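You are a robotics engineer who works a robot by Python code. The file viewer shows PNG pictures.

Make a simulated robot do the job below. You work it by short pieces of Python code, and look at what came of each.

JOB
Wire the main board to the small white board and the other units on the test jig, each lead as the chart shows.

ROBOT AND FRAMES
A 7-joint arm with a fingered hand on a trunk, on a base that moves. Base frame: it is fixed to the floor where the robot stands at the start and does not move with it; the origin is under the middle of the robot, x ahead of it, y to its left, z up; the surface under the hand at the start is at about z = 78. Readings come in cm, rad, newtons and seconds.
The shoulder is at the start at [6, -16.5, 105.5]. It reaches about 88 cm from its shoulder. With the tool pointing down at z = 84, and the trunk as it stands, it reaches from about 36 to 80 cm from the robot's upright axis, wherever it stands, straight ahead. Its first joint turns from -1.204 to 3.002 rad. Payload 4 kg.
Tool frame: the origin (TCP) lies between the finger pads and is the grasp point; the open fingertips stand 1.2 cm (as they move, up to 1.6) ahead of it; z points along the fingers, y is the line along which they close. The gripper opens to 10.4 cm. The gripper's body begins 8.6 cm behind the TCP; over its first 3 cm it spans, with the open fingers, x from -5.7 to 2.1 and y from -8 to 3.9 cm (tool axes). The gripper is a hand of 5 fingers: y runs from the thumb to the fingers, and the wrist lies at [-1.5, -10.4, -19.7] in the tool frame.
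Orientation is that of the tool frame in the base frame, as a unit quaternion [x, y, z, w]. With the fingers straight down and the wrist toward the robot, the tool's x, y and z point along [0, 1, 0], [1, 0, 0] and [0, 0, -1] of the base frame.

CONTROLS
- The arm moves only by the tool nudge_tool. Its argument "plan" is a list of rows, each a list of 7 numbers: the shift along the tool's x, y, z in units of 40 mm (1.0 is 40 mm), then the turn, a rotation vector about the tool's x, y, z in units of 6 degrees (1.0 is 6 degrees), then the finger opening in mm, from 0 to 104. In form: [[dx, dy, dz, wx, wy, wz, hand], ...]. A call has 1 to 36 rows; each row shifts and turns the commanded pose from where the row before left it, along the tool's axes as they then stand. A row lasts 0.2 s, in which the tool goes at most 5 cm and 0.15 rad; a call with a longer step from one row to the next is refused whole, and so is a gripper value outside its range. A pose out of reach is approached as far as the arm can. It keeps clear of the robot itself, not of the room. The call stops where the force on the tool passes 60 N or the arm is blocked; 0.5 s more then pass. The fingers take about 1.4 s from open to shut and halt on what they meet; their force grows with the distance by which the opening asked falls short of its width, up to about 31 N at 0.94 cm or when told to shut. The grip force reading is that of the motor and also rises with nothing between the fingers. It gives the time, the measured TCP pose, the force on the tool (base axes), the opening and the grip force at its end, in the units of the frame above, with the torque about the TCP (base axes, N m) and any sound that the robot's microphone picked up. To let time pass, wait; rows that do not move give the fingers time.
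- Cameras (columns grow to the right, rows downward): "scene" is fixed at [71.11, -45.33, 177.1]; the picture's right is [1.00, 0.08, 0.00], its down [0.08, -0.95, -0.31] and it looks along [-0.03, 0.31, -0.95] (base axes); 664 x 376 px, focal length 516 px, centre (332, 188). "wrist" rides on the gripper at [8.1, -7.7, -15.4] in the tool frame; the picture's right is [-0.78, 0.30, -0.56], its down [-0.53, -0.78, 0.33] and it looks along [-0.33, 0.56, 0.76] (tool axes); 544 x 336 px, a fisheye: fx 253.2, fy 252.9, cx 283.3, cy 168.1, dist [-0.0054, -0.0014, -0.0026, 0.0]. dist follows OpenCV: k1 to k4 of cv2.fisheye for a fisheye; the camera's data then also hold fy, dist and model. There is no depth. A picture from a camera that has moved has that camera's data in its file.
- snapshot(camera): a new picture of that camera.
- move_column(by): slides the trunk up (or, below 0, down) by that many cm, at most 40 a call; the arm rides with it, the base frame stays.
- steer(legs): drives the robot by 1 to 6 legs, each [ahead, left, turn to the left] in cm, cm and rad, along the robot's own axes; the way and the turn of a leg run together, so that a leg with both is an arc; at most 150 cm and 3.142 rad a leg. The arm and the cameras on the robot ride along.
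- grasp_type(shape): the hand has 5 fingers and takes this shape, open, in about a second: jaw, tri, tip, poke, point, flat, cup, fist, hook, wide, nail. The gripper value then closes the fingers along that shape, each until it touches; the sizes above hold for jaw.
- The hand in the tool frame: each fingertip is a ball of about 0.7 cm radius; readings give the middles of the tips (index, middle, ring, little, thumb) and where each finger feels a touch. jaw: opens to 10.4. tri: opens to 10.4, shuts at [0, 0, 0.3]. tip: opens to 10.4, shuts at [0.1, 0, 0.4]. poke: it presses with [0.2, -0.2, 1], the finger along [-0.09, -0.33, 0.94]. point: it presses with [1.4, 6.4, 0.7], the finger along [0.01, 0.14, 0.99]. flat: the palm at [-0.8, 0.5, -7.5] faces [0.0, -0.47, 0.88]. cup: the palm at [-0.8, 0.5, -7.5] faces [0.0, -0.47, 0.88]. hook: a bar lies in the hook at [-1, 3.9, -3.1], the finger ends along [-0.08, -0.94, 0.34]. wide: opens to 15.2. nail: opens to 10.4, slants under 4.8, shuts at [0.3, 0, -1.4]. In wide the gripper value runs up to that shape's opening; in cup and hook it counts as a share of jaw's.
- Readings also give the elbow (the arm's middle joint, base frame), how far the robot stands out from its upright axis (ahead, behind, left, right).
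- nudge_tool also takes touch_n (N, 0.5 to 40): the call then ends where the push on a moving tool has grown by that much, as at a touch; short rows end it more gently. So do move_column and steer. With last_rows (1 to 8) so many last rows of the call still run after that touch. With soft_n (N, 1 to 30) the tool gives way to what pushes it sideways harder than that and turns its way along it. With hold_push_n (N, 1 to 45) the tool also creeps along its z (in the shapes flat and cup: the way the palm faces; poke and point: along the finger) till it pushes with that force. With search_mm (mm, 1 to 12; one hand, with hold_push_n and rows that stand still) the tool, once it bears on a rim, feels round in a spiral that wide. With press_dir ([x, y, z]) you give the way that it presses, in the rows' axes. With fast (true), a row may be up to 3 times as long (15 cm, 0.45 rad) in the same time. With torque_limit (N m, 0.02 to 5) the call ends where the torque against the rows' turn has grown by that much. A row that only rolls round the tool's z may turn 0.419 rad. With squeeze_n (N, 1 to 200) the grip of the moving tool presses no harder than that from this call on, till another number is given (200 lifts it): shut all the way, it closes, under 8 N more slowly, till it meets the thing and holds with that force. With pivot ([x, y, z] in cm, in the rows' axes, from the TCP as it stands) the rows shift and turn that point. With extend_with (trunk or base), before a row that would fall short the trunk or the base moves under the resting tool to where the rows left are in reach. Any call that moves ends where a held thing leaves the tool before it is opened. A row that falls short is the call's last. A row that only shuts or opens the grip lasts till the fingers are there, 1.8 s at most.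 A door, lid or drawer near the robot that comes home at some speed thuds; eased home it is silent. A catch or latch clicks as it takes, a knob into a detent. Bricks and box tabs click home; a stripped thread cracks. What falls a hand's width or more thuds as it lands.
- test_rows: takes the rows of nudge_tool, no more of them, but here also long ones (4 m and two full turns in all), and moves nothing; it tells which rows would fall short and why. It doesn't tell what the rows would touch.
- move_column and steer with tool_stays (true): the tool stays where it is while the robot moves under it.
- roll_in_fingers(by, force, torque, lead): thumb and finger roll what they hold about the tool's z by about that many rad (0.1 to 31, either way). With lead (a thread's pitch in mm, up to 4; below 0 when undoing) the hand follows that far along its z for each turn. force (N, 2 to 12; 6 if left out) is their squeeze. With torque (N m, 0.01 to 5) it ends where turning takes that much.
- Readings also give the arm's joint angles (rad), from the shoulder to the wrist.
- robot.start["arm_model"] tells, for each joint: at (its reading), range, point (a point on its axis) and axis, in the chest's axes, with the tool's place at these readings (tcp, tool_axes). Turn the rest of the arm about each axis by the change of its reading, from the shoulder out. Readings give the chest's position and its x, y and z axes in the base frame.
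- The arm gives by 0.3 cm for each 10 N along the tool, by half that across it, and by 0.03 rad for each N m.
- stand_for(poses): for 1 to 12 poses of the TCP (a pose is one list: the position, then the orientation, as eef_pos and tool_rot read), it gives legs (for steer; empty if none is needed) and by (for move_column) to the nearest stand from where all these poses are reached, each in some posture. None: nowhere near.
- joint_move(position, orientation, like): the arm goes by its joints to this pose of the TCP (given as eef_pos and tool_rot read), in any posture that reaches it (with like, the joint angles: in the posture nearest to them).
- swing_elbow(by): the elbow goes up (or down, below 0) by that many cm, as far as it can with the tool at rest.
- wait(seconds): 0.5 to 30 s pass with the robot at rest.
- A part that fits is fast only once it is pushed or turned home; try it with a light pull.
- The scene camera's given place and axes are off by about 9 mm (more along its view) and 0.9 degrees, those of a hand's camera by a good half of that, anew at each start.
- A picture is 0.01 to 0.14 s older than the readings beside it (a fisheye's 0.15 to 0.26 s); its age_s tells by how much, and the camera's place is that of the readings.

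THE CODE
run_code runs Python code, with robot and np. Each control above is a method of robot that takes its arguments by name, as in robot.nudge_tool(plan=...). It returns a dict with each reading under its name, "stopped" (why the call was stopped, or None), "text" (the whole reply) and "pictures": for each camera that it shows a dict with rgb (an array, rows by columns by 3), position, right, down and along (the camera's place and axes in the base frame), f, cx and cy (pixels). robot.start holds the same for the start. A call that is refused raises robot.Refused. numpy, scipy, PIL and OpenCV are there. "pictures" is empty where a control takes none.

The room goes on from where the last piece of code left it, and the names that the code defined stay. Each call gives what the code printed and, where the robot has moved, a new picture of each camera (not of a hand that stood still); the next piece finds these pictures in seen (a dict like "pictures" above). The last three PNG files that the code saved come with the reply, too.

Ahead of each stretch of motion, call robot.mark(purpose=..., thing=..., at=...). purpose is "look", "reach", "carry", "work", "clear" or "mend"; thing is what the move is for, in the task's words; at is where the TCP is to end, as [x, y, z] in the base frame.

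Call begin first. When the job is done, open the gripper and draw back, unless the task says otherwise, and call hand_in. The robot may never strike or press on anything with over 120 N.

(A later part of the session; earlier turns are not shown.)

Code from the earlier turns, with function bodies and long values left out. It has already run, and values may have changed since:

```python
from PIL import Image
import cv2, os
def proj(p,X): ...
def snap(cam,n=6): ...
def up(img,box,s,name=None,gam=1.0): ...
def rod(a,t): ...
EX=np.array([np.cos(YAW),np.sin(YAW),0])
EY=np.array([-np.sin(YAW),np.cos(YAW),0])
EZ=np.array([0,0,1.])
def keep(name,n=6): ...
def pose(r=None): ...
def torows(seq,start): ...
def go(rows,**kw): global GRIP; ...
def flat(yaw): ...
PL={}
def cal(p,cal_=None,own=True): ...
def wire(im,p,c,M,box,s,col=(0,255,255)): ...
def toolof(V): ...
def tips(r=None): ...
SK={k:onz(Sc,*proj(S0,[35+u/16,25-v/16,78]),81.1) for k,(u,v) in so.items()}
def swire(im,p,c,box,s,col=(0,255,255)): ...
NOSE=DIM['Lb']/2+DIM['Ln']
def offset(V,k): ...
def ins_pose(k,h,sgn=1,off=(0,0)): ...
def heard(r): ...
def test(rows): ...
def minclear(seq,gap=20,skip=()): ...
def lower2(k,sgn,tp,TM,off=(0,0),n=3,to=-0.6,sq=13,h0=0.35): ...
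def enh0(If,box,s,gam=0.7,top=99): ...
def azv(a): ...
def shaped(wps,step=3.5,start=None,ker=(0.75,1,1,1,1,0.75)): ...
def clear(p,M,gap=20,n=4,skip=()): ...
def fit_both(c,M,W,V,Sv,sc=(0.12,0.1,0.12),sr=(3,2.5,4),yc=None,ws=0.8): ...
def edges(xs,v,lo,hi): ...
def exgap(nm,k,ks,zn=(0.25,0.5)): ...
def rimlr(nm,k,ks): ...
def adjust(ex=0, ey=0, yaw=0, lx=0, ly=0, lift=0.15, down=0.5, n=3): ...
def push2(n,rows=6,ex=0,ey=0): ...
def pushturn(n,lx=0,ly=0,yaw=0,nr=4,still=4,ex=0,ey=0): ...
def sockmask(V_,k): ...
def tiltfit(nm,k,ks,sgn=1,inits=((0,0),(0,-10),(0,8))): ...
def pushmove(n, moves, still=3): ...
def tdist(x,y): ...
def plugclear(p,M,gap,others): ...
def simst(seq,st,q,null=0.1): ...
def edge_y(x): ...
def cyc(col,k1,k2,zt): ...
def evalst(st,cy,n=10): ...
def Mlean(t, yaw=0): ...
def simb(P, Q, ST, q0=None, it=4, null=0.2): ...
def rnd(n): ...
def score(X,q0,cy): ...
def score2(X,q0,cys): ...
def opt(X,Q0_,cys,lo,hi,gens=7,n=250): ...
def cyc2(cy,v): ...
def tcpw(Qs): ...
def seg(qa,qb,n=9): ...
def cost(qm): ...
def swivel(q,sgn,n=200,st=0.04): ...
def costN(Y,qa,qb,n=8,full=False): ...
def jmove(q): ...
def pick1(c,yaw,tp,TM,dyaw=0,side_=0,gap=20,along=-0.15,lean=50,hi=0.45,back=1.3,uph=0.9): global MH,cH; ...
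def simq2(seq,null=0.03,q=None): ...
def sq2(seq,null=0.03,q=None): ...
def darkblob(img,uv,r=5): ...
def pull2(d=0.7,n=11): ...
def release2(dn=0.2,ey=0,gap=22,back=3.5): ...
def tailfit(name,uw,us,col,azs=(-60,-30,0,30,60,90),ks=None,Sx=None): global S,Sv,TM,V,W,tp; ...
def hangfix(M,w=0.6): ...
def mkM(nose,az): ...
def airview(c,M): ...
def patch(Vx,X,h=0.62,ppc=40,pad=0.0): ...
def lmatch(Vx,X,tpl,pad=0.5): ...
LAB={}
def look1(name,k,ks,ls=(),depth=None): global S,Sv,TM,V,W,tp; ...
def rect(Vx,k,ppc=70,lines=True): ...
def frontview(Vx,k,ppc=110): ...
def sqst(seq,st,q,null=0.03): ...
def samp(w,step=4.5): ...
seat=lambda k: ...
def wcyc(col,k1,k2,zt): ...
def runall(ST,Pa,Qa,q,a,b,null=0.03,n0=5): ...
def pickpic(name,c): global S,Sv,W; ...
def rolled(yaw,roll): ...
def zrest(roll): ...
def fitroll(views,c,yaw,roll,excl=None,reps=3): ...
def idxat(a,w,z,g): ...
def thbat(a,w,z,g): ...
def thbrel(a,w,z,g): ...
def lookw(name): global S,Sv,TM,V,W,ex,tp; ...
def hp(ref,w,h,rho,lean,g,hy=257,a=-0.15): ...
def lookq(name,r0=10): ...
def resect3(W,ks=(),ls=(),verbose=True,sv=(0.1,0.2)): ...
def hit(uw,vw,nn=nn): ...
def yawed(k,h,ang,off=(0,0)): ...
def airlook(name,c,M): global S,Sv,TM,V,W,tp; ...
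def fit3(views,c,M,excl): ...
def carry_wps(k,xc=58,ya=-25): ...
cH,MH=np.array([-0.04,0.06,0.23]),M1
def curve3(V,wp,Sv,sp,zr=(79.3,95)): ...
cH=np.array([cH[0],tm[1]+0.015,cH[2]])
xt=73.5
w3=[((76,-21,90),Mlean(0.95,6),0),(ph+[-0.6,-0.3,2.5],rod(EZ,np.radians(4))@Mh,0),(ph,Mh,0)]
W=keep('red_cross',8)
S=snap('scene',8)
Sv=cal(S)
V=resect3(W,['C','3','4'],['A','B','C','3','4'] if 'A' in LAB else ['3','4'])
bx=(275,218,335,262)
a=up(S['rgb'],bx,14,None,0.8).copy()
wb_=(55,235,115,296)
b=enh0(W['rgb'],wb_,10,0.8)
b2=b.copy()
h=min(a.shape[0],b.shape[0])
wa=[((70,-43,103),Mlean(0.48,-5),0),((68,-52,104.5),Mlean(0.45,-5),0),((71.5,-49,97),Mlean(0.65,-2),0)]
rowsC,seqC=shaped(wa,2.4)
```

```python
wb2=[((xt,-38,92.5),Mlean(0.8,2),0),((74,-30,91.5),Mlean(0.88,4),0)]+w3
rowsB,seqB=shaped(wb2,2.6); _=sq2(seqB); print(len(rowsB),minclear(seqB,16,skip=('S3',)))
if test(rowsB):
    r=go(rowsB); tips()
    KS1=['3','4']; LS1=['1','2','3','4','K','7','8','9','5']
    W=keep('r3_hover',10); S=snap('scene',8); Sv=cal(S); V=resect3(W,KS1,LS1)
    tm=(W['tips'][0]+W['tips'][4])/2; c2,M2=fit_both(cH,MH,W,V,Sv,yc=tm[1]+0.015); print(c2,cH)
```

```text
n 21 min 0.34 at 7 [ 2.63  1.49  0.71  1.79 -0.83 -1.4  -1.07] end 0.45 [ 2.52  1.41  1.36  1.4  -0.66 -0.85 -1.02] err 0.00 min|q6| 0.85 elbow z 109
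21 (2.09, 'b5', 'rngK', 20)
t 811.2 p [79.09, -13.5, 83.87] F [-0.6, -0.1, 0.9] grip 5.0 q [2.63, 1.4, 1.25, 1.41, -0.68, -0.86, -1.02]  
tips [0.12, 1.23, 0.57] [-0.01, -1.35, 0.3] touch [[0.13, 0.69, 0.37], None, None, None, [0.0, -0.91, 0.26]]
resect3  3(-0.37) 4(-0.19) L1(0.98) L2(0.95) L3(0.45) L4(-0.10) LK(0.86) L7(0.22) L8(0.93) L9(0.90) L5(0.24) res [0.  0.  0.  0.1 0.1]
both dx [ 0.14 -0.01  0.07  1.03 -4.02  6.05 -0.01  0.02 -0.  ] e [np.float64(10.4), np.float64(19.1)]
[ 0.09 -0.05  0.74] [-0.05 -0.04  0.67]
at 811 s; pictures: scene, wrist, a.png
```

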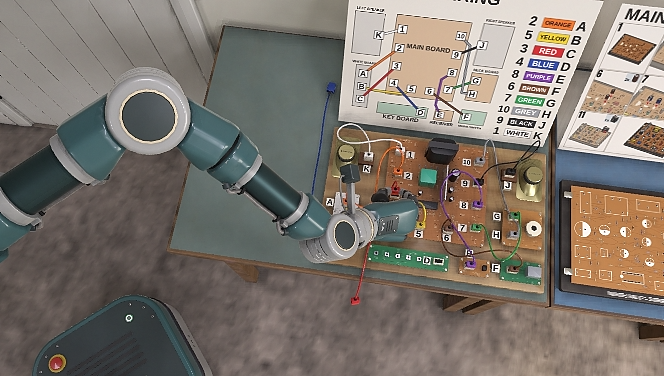

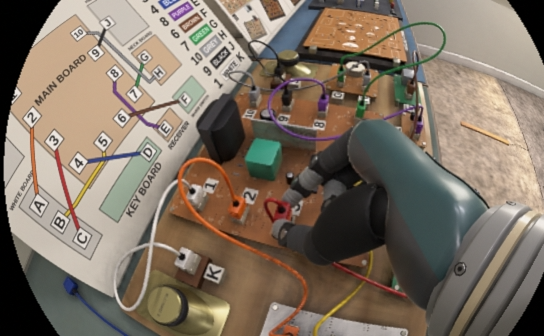

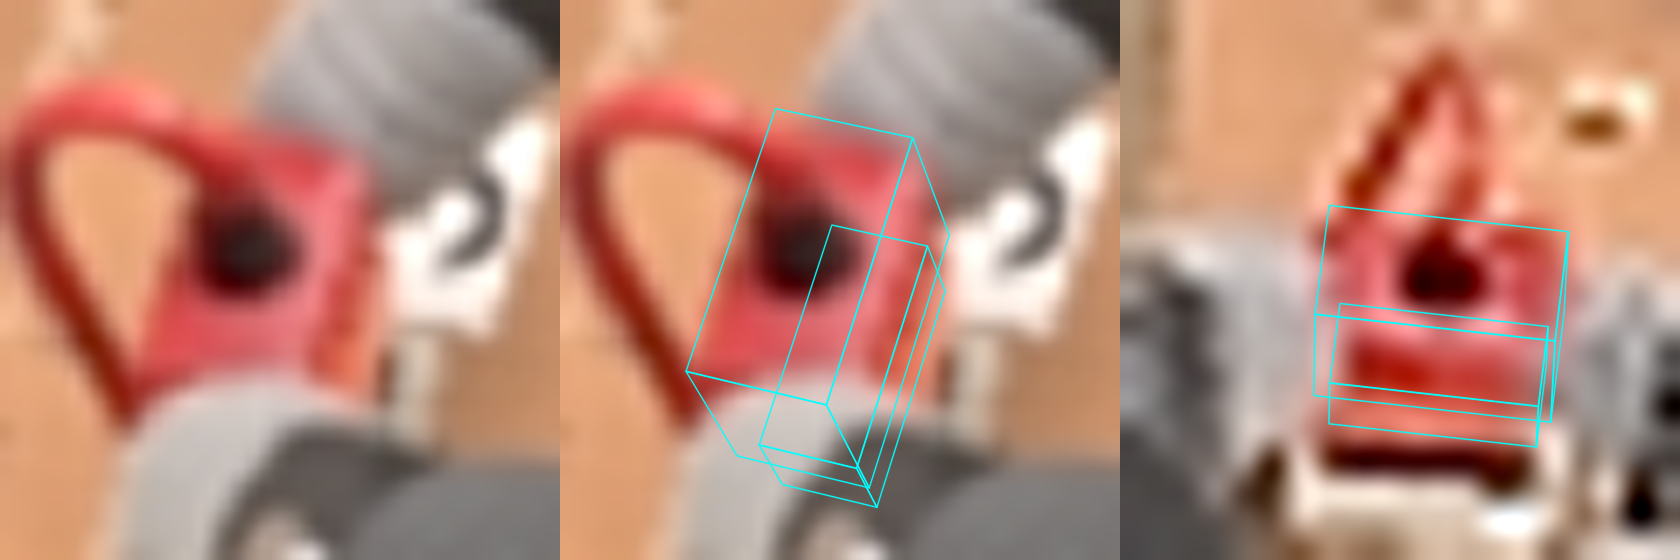

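```python
tp,TM=toolof(V); u,v=proj(Sv,tp+TM@c2).astype(int); bx=(u-22,v-16,u+18,v+30); a=enh0(S['rgb'],bx,18,0.8); a2=a.copy(); swire(a2,Sv,SK['3'],bx,18,(0,0,255))
wb_=(250,185,350,280); b=enh0(W['rgb'],wb_,8.7,0.8); b=cv2.resize(b,(870,828)); print(bx,a.shape,b.shape)
Image.fromarray(np.hstack([a,b])).save('a.png')
u0,v0=proj(Sv,tp+TM@c2).astype(int)-10
sp=[(u0+(x-1120)/28-0.5,v0+y/28-0.5) for x,y in[(1455,260),(1475,150),(1445,60),(1400,130),(1350,200),(1320,240),(1290,290)]]
wp=[(264+x/14-0.5,192+y/14-0.5) for x,y in[(200,165),(140,115),(80,105),(30,140),(25,200),(50,270),(90,345),(125,405)]]
_=curve3(V,wp,Sv,sp,(80,88)); print(SK['3'])
```

```text
(np.int64(372), np.int64(173), np.int64(412), np.int64(219)) (828, 720, 3) (828, 870, 3)
(278, 203) [[79.1, -12.7, 84.9], [78.4, -13.0, 86.4]]
(274, 200) [[79.1, -12.4, 85.3], [78.5, -12.7, 86.4]]
(269, 199) [[79.0, -12.2, 85.6], [78.7, -12.3, 86.1]]
(266, 202) [[79.0, -11.9, 85.1], [78.9, -11.9, 85.3]]
(265, 206) [[79.1, -11.6, 84.1], [78.9, -11.8, 84.6]]
(267, 211) [[79.4, -11.5, 82.7], [78.8, -11.9, 84.0]]
(270, 216) [[79.4, -11.6, 81.6], [78.6, -12.1, 83.6]]
(272, 220) [[79.4, -11.7, 80.8], [78.4, -12.3, 83.2]]
[ 79.33 -13.03  81.1 ]
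at 811 s; pictures: a.png
```

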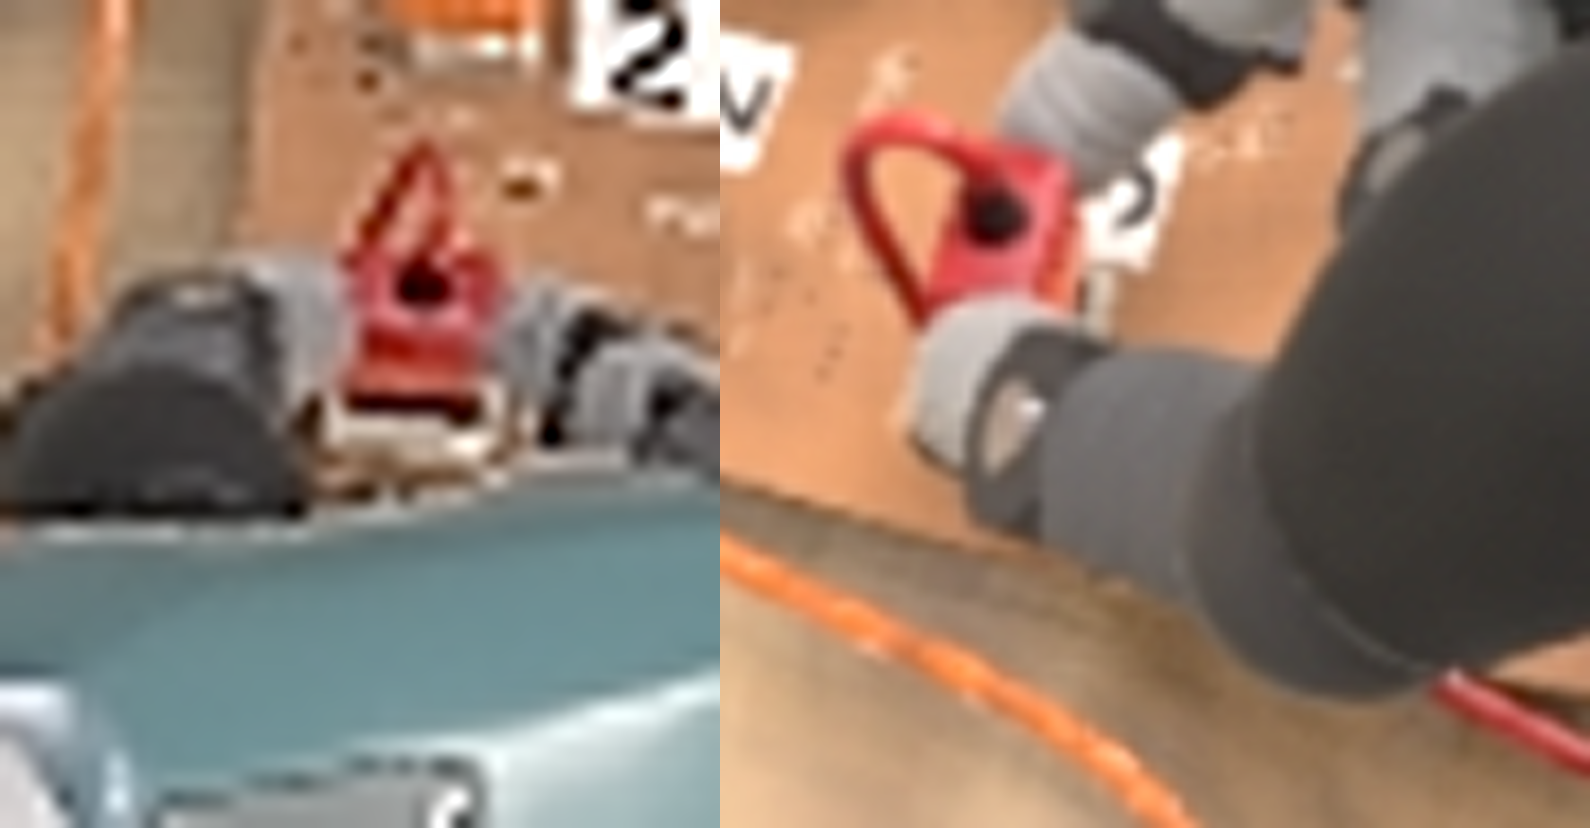

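```python
cH,MH=c2,M2; tp,TM=offset(V,'3')
p,M=ins_pose('3',-0.9,1); print(clear(p,M,16,4,skip=('S3',)))
robot.mark(purpose="carry",thing="red lead's near plug into socket 3",at=[float(v) for v in p])
zr=lower2('3',1,tp,TM)
LS1=['1','2','K','8','9','10']; KS1=[]
look1('r3_low','3',KS1,LS1)
```

```text
nose tip - socket (ex,ey,z): -0.07 -0.00 0.88  nose lean x 5.8 y -4.2 yaw -0.6  tool-reading [0.05 0.04 0.02]
[(0.71, 'main', 'litK'), (0.79, 'P5', 'rngK'), (1.09, 'S5', 'rngK'), (1.16, 'S4', 'rng')]
t 815.1 p [79.35, -13.67, 82.82] F [-0.6, 0.2, 1.1] grip 8.6 q [2.62, 1.48, 1.21, 1.32, -0.75, -0.95, -0.84]  STOP stopped in row 16: the force on the tool changed by as much 
depth -0.13 []
Traceback (most recent call last):
  File "code458", line 6, in <module>
    look1('r3_low','3',KS1,LS1)
    ~~~~~^^^^^^^^^^^^^^^^^^^^^^
  File "code311", line 3, in look1
    W=keep(name,10); VD[name]=W; S=snap('scene',8); Sv=cal(S); V=resect3(W,ks,ls,verbose=False); tp,TM=offset(V,k); tips()
                                                                 ~~~~~~~^^^^^^^^^^^^^^^^^^^^^^^
  File "code365", line 12, in resect3
    m,e=lmatch(V_,*LAB[k])
                   ~~~^^^
KeyError: '10'
at 815 s; pictures: scene, wrist
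```

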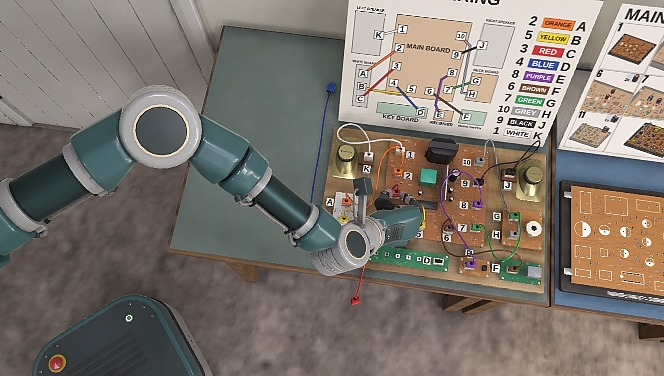

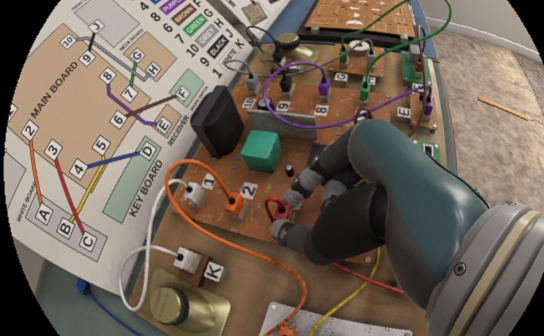

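```python
print(list(LAB.keys())); LS1=['1','2','K','8','9','G','H']
look1('r3_low','3',KS1,LS1)
```

```text
['F', 'G', 'H', '7', '8', '9', '1', '2', '3', '4', '5', 'K', 'A', 'B', 'C', 'D', 'm1']
nose tip - socket (ex,ey,z): 0.03 -0.03 -0.13  nose lean x 0.0 y -0.2 yaw 0.0  tool-reading [0.08 0.03 0.02]
tips [0.16, 1.04, 0.42] [-0.01, -1.35, 0.3] touch [[0.0, 0.65, 0.43], None, None, None, [0.05, -0.84, 0.31]]
at 815 s; pictures: a.png
```

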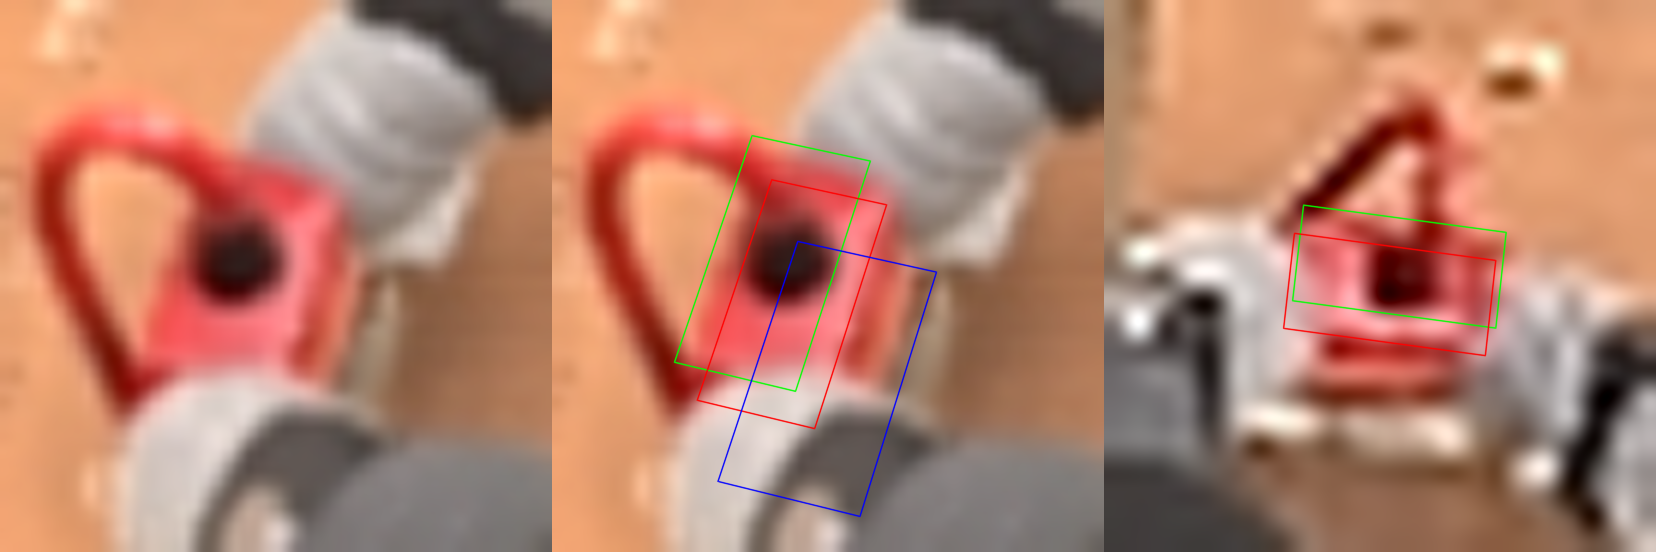

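```python
robot.mark(purpose="work",thing="red lead's near plug home in socket 3",at=[float(v) for v in p])
r=pushmove(5,[(0,0,0)],3); print(heard(r)); look1('r3_p1','3',KS1,LS1)
```

```text
t 816.5 p [79.45, -13.77, 82.68] F [-0.1, -1.5, 3.8] grip 13.2 q [2.62, 1.48, 1.21, 1.32, -0.75, -0.95, -0.84]  
push 5: depth -0.27 moved ex 0.11 ey -0.09 dz -0.14
[]
nose tip - socket (ex,ey,z): 0.08 -0.05 -0.22  nose lean x 0.0 y -0.1 yaw 0.0  tool-reading [0.02 0.11 0.06]
tips [0.24, 1.19, 0.49] [0.2, -1.29, 0.28] touch [[0.32, 0.86, 0.4], None, None, None, [0.25, -0.78, 0.29]]
at 817 s; pictures: scene, wrist, a.png
```

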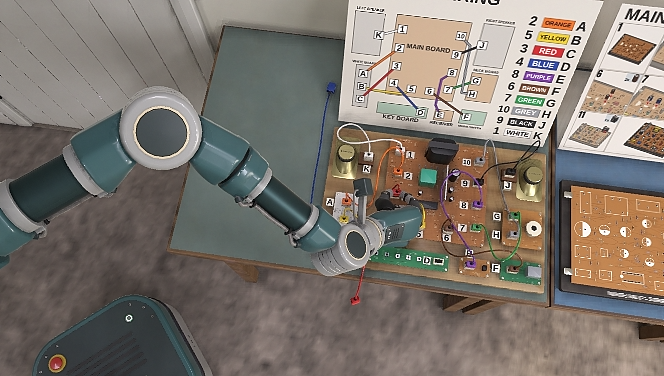

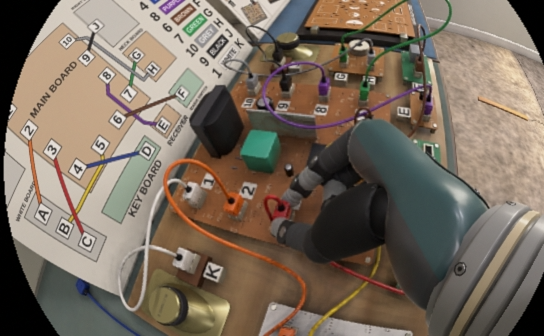

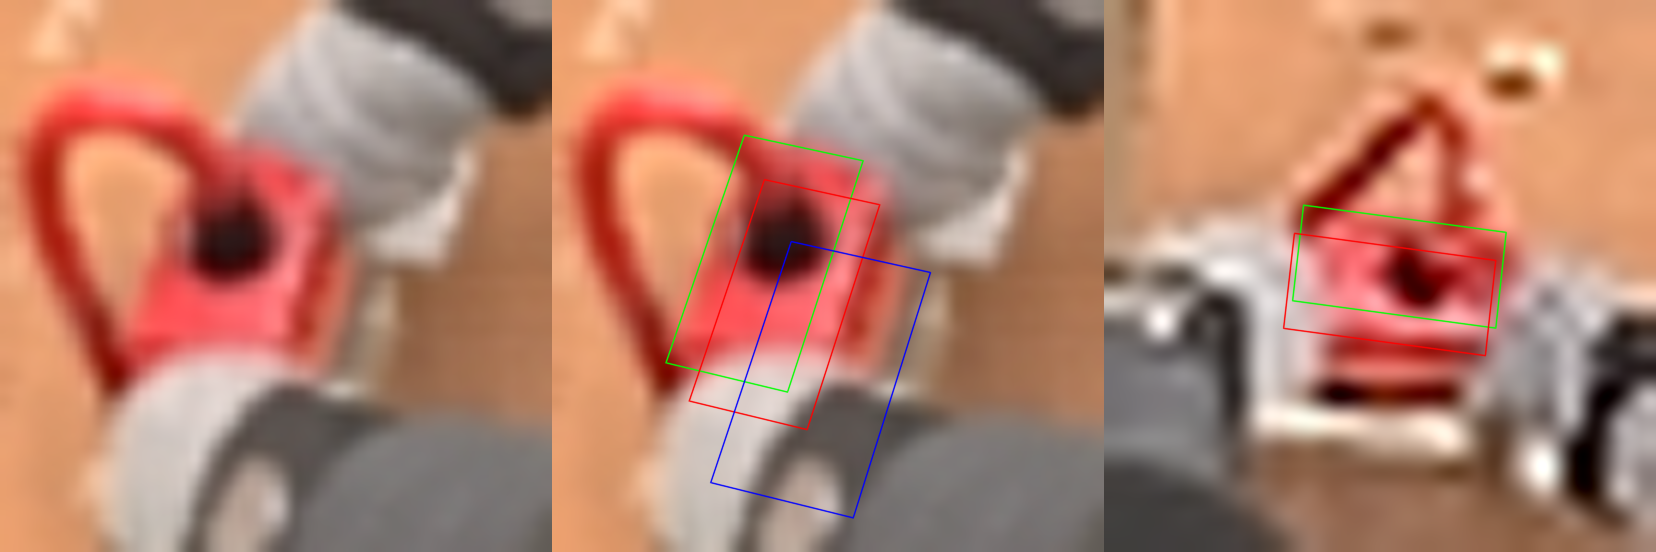

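```python
tm=(W['tips'][0]+W['tips'][4])/2; c3,M3=fit_both(cH,MH,W,V,Sv,yc=tm[1]+0.015); old=(cH,MH); cH,MH=c3,M3; offset(V,'3'); cH,MH=old
```

```text
both dx [ 0.07  0.02 -0.06  0.12  0.04 -4.7   0.01 -0.    0.  ] e [np.float64(9.2), np.float64(21.0)]
nose tip - socket (ex,ey,z): -0.01 -0.04 -0.13  nose lean x -4.7 y -0.1 yaw -0.1  tool-reading [0.02 0.11 0.06]
at 817 s; pictures: a.png
```

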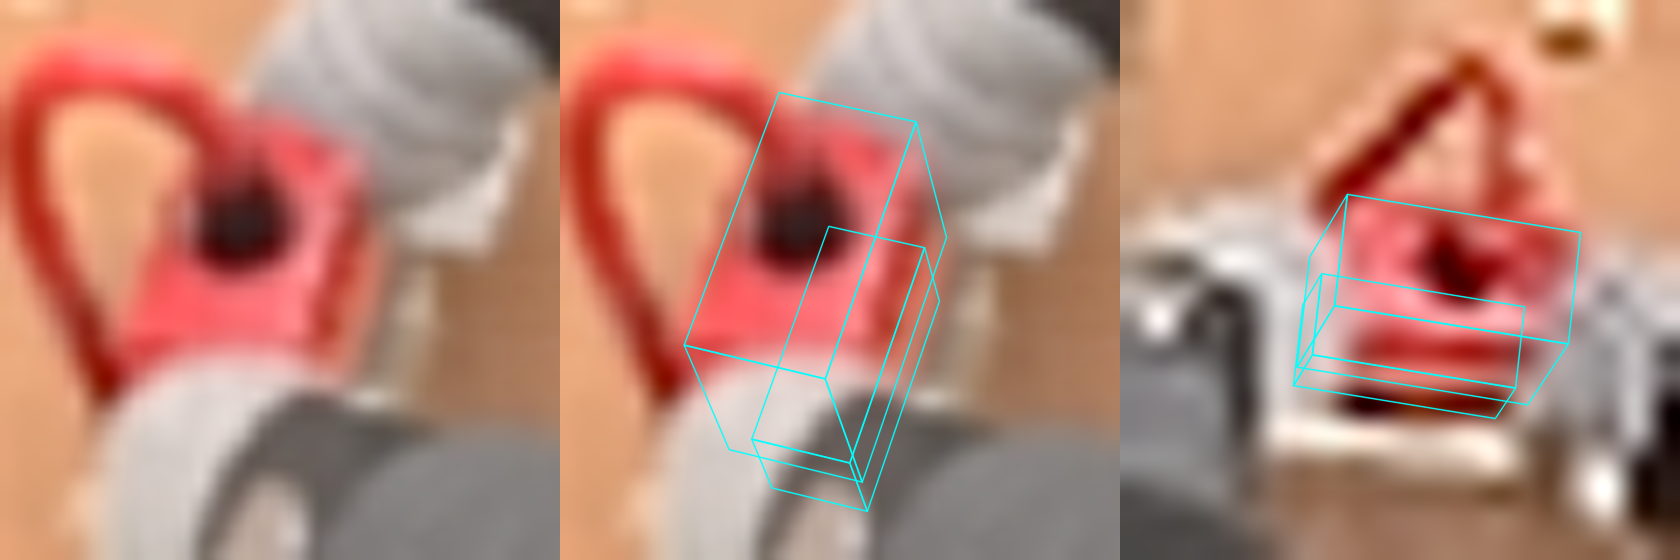

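```python
cH,MH=c3,M3
r=adjust(ex=-0.02,ey=-0.11,lx=3.5,ly=-3,lift=0.32,down=0.55,n=3.5); look1('r3_a1','3',KS1,LS1)
```

```text
t 818.4 p [79.14, -13.73, 82.9] F [0.1, -1.1, 2.2] grip 13.1 q [2.62, 1.44, 1.24, 1.36, -0.72, -0.9, -0.94]  STOP stopped in row 7: the force on the tool changed by as much a
nose moved ex -0.21 ey -0.06 z 0.19
nose tip - socket (ex,ey,z): -0.14 -0.14 -0.04  nose lean x -1.3 y -2.6 yaw -0.0  tool-reading [ 0.09  0.06 -0.04]
tips [0.49, 1.15, 0.54] [-0.06, -1.25, 0.29] touch [[0.46, 0.69, 0.3], None, None, None, [0.16, -0.75, 0.27]]
at 819 s; pictures: scene, wrist, a.png
```

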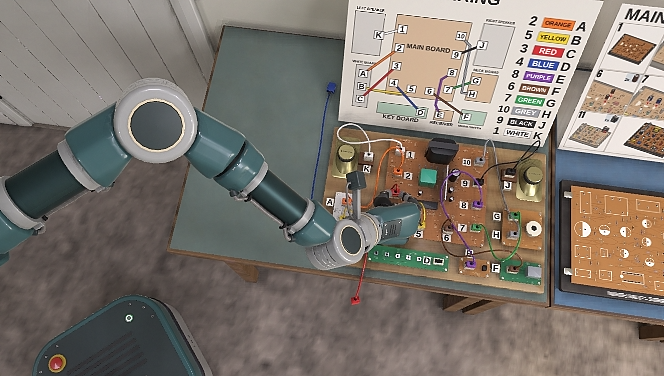

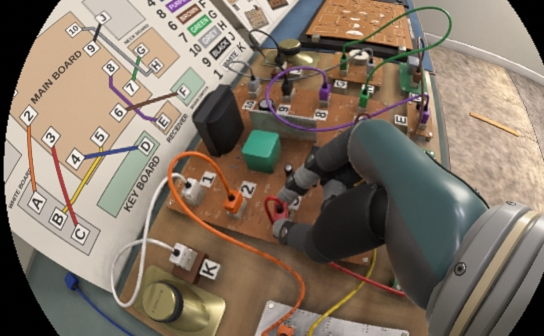

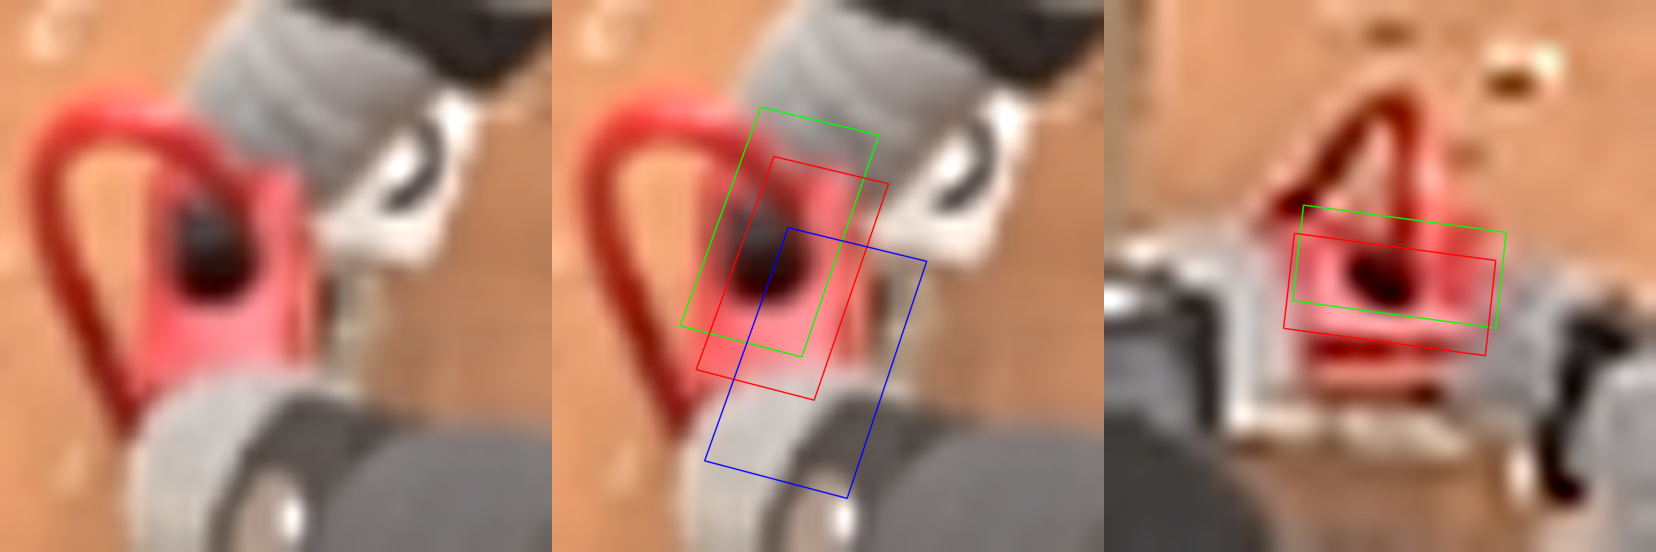

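```python
p0,M0=pose(); N_=p0+M0@(cH+MH[:,0]*NOSE); Q=rod(EZ,np.radians(-5)); b=N_+Q@(p0-N_)+EX*0.1+EZ*0.4
r=go(torows([(p0+EZ*0.25,M0,0),(b,Q@M0,0),(b,Q@M0,0)],(p0,M0)))
look1('r3_a2','3',KS1,LS1); im1=np.array(Image.open('a.png'))
tm=(W['tips'][0]+W['tips'][4])/2; c3,M3=fit_both(cH,MH,W,V,Sv,yc=tm[1]+0.015,sr=(8,3,5)); old=(cH,MH); cH,MH=c3,M3; offset(V,'3'); cH,MH=old
im2=np.array(Image.open('a.png')); Image.fromarray(np.vstack([im1,im2[:,:im1.shape[1]]])).save('a.png')
```

```text
t 819.6 p [79.42, -13.69, 83.12] F [0.4, -0.3, -0.4] grip 5.8 q [2.63, 1.4, 1.27, 1.41, -0.68, -0.82, -0.96]  
nose tip - socket (ex,ey,z): 0.01 -0.14 0.51  nose lean x -1.4 y -2.7 yaw -5.2  tool-reading [-0.09  0.02  0.29]
tips [0.1, 1.12, 0.51] [-0.03, -1.57, 0.33] touch [[-0.12, 0.68, 0.46], None, None, None, [-0.07, -0.93, 0.3]]
both dx [-0.08 -0.13 -0.02 -0.35  1.35  5.97 -0.02  0.04 -0.01] e [np.float64(10.8), np.float64(17.0)]
nose tip - socket (ex,ey,z): 0.02 -0.18 0.48  nose lean x 4.7 y -1.9 yaw -4.7  tool-reading [-0.09  0.02  0.29]
at 820 s; pictures: scene, wrist, a.png
```

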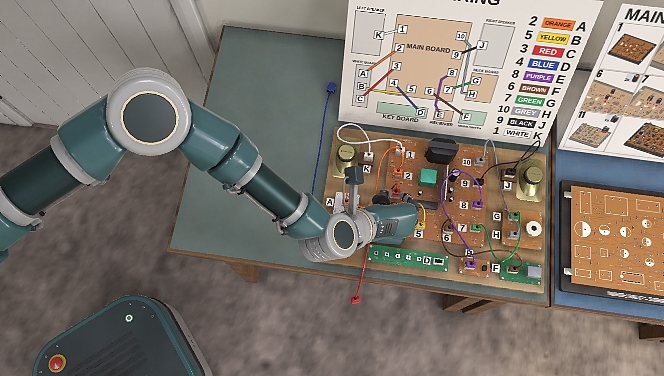

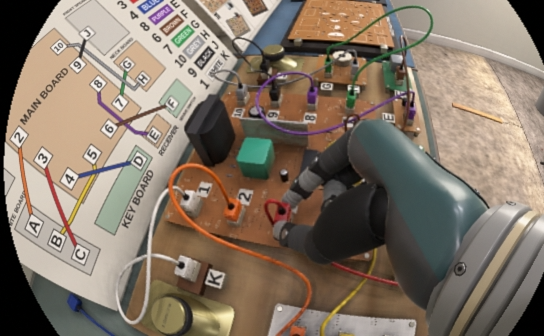

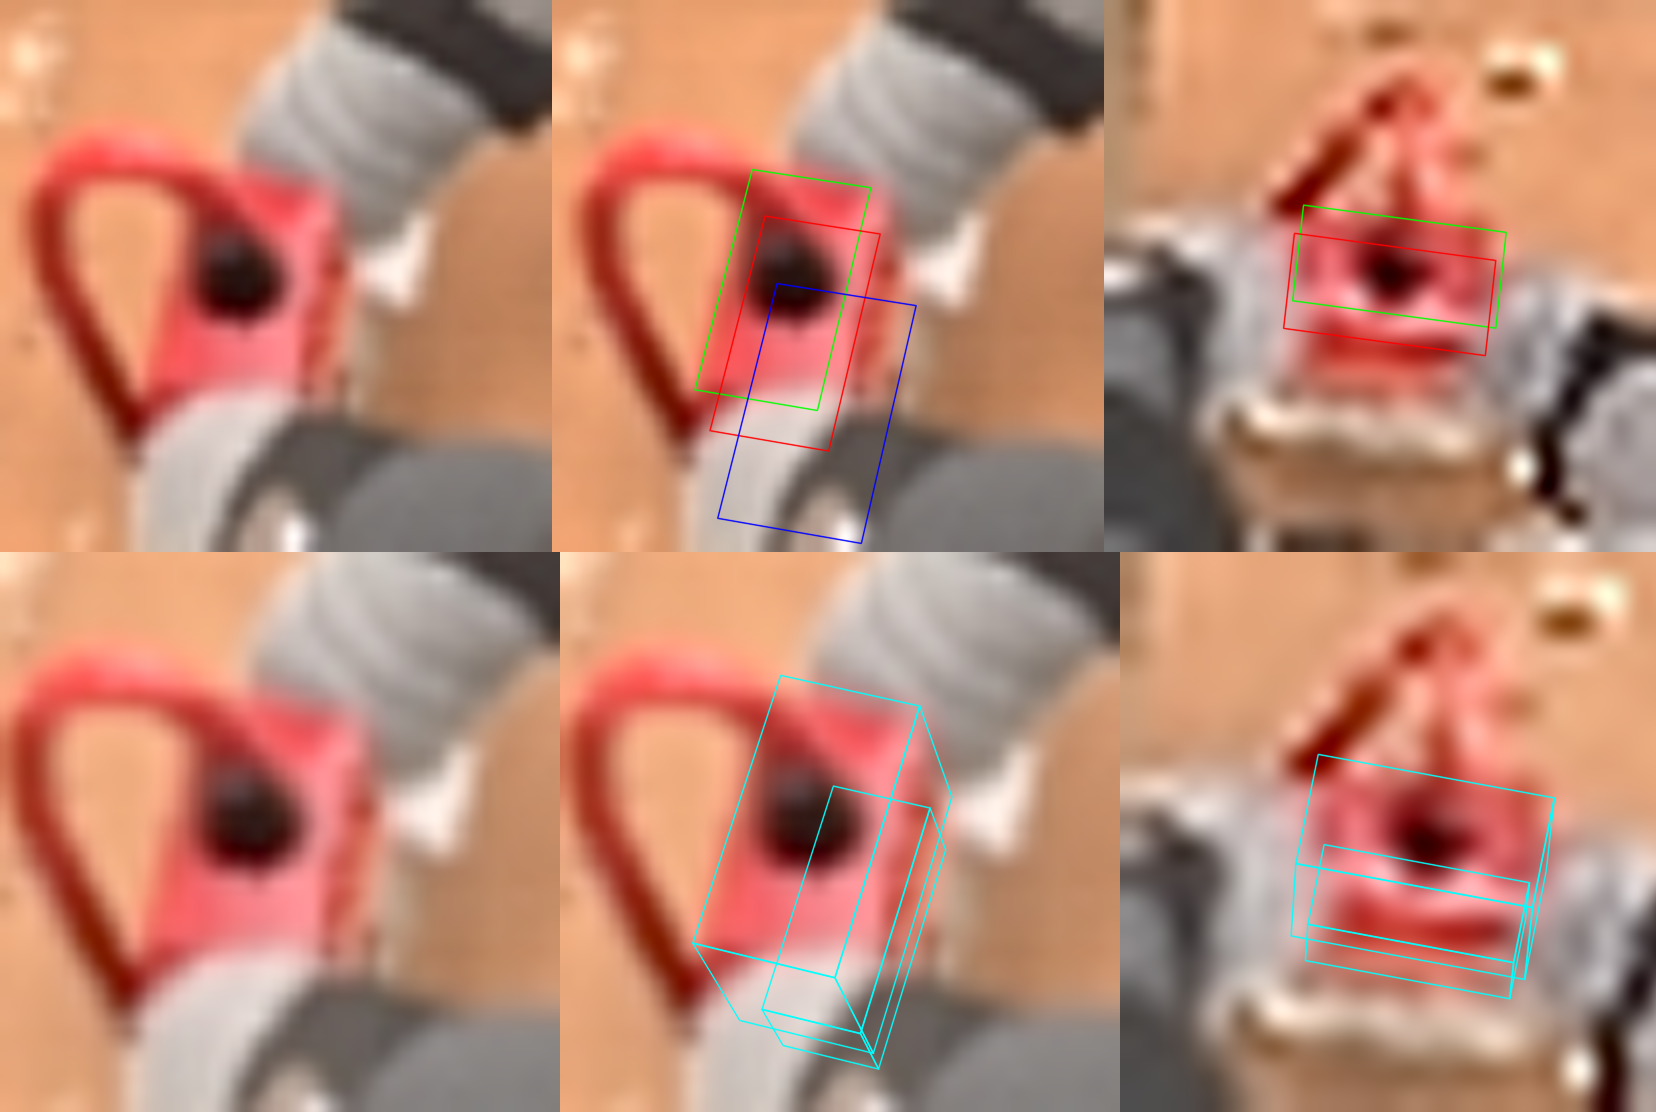

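```python
cH,MH=c3,M3@rod(np.array([1.,0,0]),np.radians(-4.5)); offset(V,'3')
r=adjust(ex=0.0,ey=0.09,lx=-2.5,ly=0.5,lift=0.0,down=1.1,n=3.5); look1('r3_a3','3',KS1,LS1)
```

```text
nose tip - socket (ex,ey,z): 0.02 -0.18 0.48  nose lean x 4.7 y -1.9 yaw -0.2  tool-reading [-0.09  0.02  0.29]
t 822.3 p [79.42, -13.67, 82.83] F [-1.4, -0.5, 1.0] grip 12.4 q [2.63, 1.42, 1.25, 1.38, -0.74, -0.82, -0.87]  STOP stopped in row 11: the force on the tool changed by as much 
nose moved ex -0.08 ey 0.03 z -0.28
nose tip - socket (ex,ey,z): 0.08 -0.14 -0.06  nose lean x 2.2 y -1.6 yaw -0.1  tool-reading [0.05 0.03 0.03]
tips [0.56, 0.99, 0.49] [-0.18, -1.33, 0.25] touch [[0.4, 0.56, 0.35], None, None, None, [-0.02, -0.92, 0.35]]
at 823 s; pictures: scene, wrist, a.png
```

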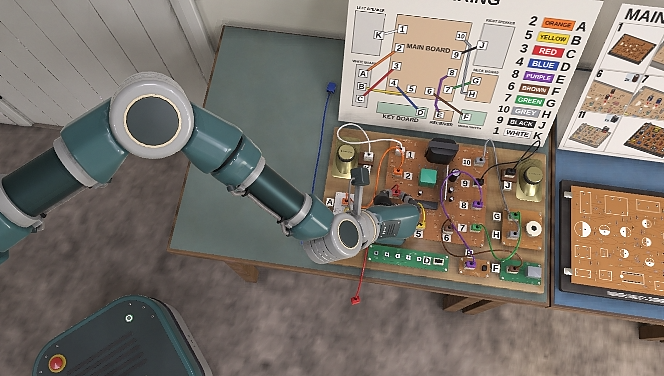

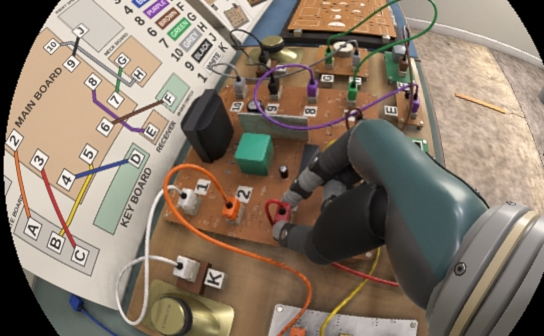

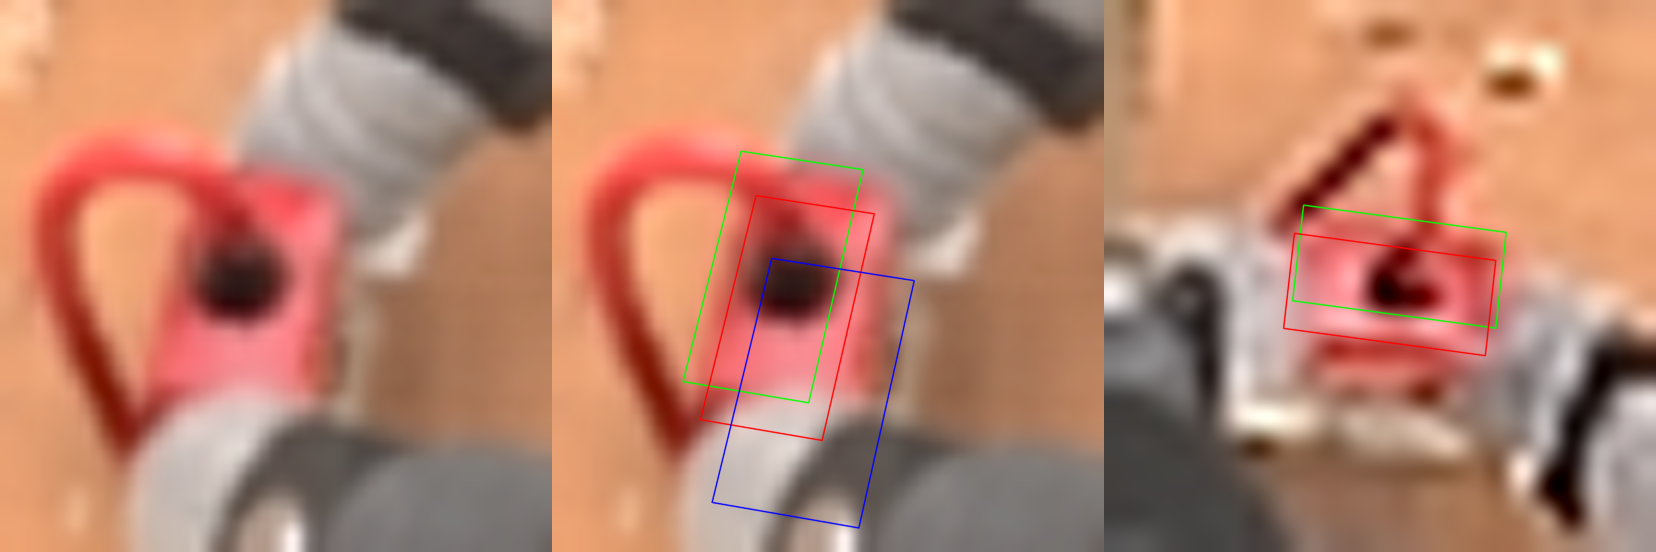

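```python
r=pushmove(5,[(0,0.04,0),(0,0.08,0),(0,0.11,0)],3); print(heard(r)); look1('r3_p2','3',KS1,LS1)
```

```text
t 824.5 p [79.36, -13.6, 82.63] F [-1.5, -2.3, 4.1] grip 13.1 q [2.63, 1.42, 1.26, 1.37, -0.74, -0.81, -0.87]  
push 5: depth -0.32 moved ex -0.06 ey 0.07 dz -0.20
[]
nose tip - socket (ex,ey,z): -0.06 -0.07 -0.26  nose lean x 2.1 y -1.6 yaw -0.2  tool-reading [-0.02  0.04  0.04]
tips [0.97, 0.92, 0.46] [-0.18, -1.33, 0.25] touch [[0.71, 0.48, 0.53], None, None, None, [0.05, -0.96, 0.29]]
at 825 s; pictures: scene, wrist, a.png
```

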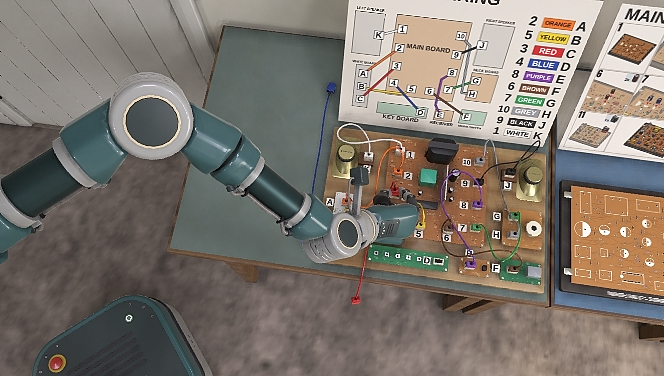

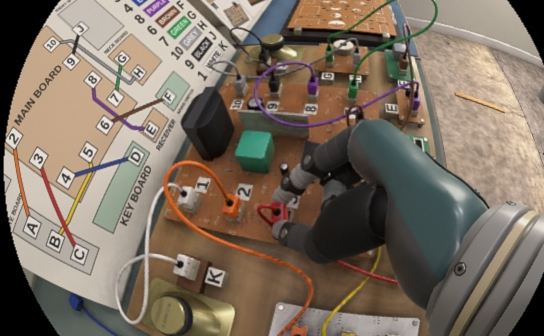

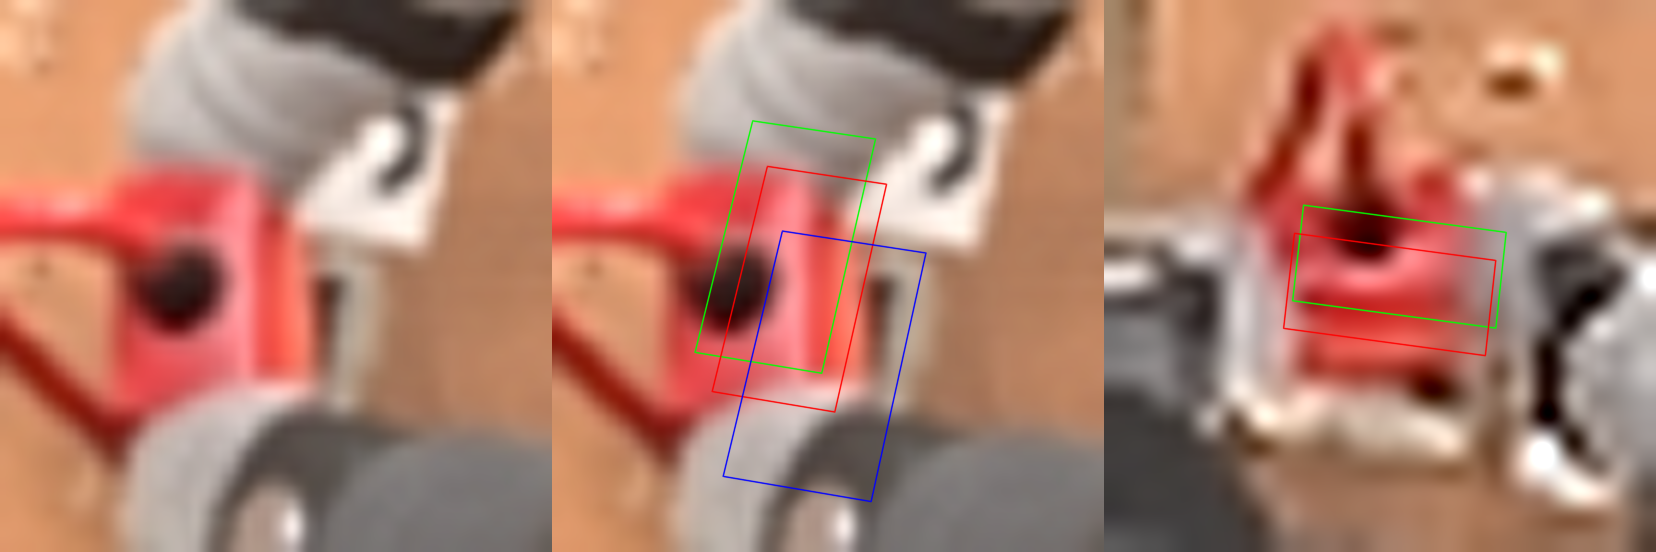

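```python
robot.mark(purpose="mend",thing="red lead's near plug over socket 3",at=[float(v) for v in pose()[0]+EZ*0.6])
p0,M0=pose(); b=p0+EZ*0.65-EY*0.1
r=go(torows([(p0+EZ*0.3-EY*0.08,M0,0),(b,M0,0),(b,M0,0)],(p0,M0)))
look1('r3_a4','3',KS1,LS1); im1=np.array(Image.open('a.png'))
tm=(W['tips'][0]+W['tips'][4])/2; c3,M3=fit_both(cH,MH,W,V,Sv,yc=tm[1]+0.015,sr=(8,6,4)); old=(cH,MH); cH,MH=c3,M3; offset(V,'3'); cH,MH=old
im2=np.array(Image.open('a.png')); Image.fromarray(np.vstack([im1,im2[:,:im1.shape[1]]])).save('a.png')
```

```text
t 826.0 p [79.34, -13.59, 83.2] F [-0.5, 0.4, -0.1] grip 5.4 q [2.63, 1.41, 1.25, 1.38, -0.74, -0.83, -0.87]  
nose tip - socket (ex,ey,z): 0.02 -0.10 0.23  nose lean x 2.2 y -1.6 yaw -0.1  tool-reading [ 0.08 -0.01 -0.04]
tips [0.19, 1.15, 0.52] [-0.29, -1.4, 0.31] touch [[0.09, 0.68, 0.5], None, None, None, [-0.19, -0.87, 0.34]]
both dx [-0.1  -0.02  0.06 -3.98 -0.64  1.52  0.02  0.03  0.  ] e [np.float64(11.3), np.float64(17.7)]
nose tip - socket (ex,ey,z): 0.03 -0.15 0.12  nose lean x 3.7 y -2.2 yaw 3.9  tool-reading [ 0.08 -0.01 -0.04]
at 826 s; pictures: scene, wrist, a.png
```

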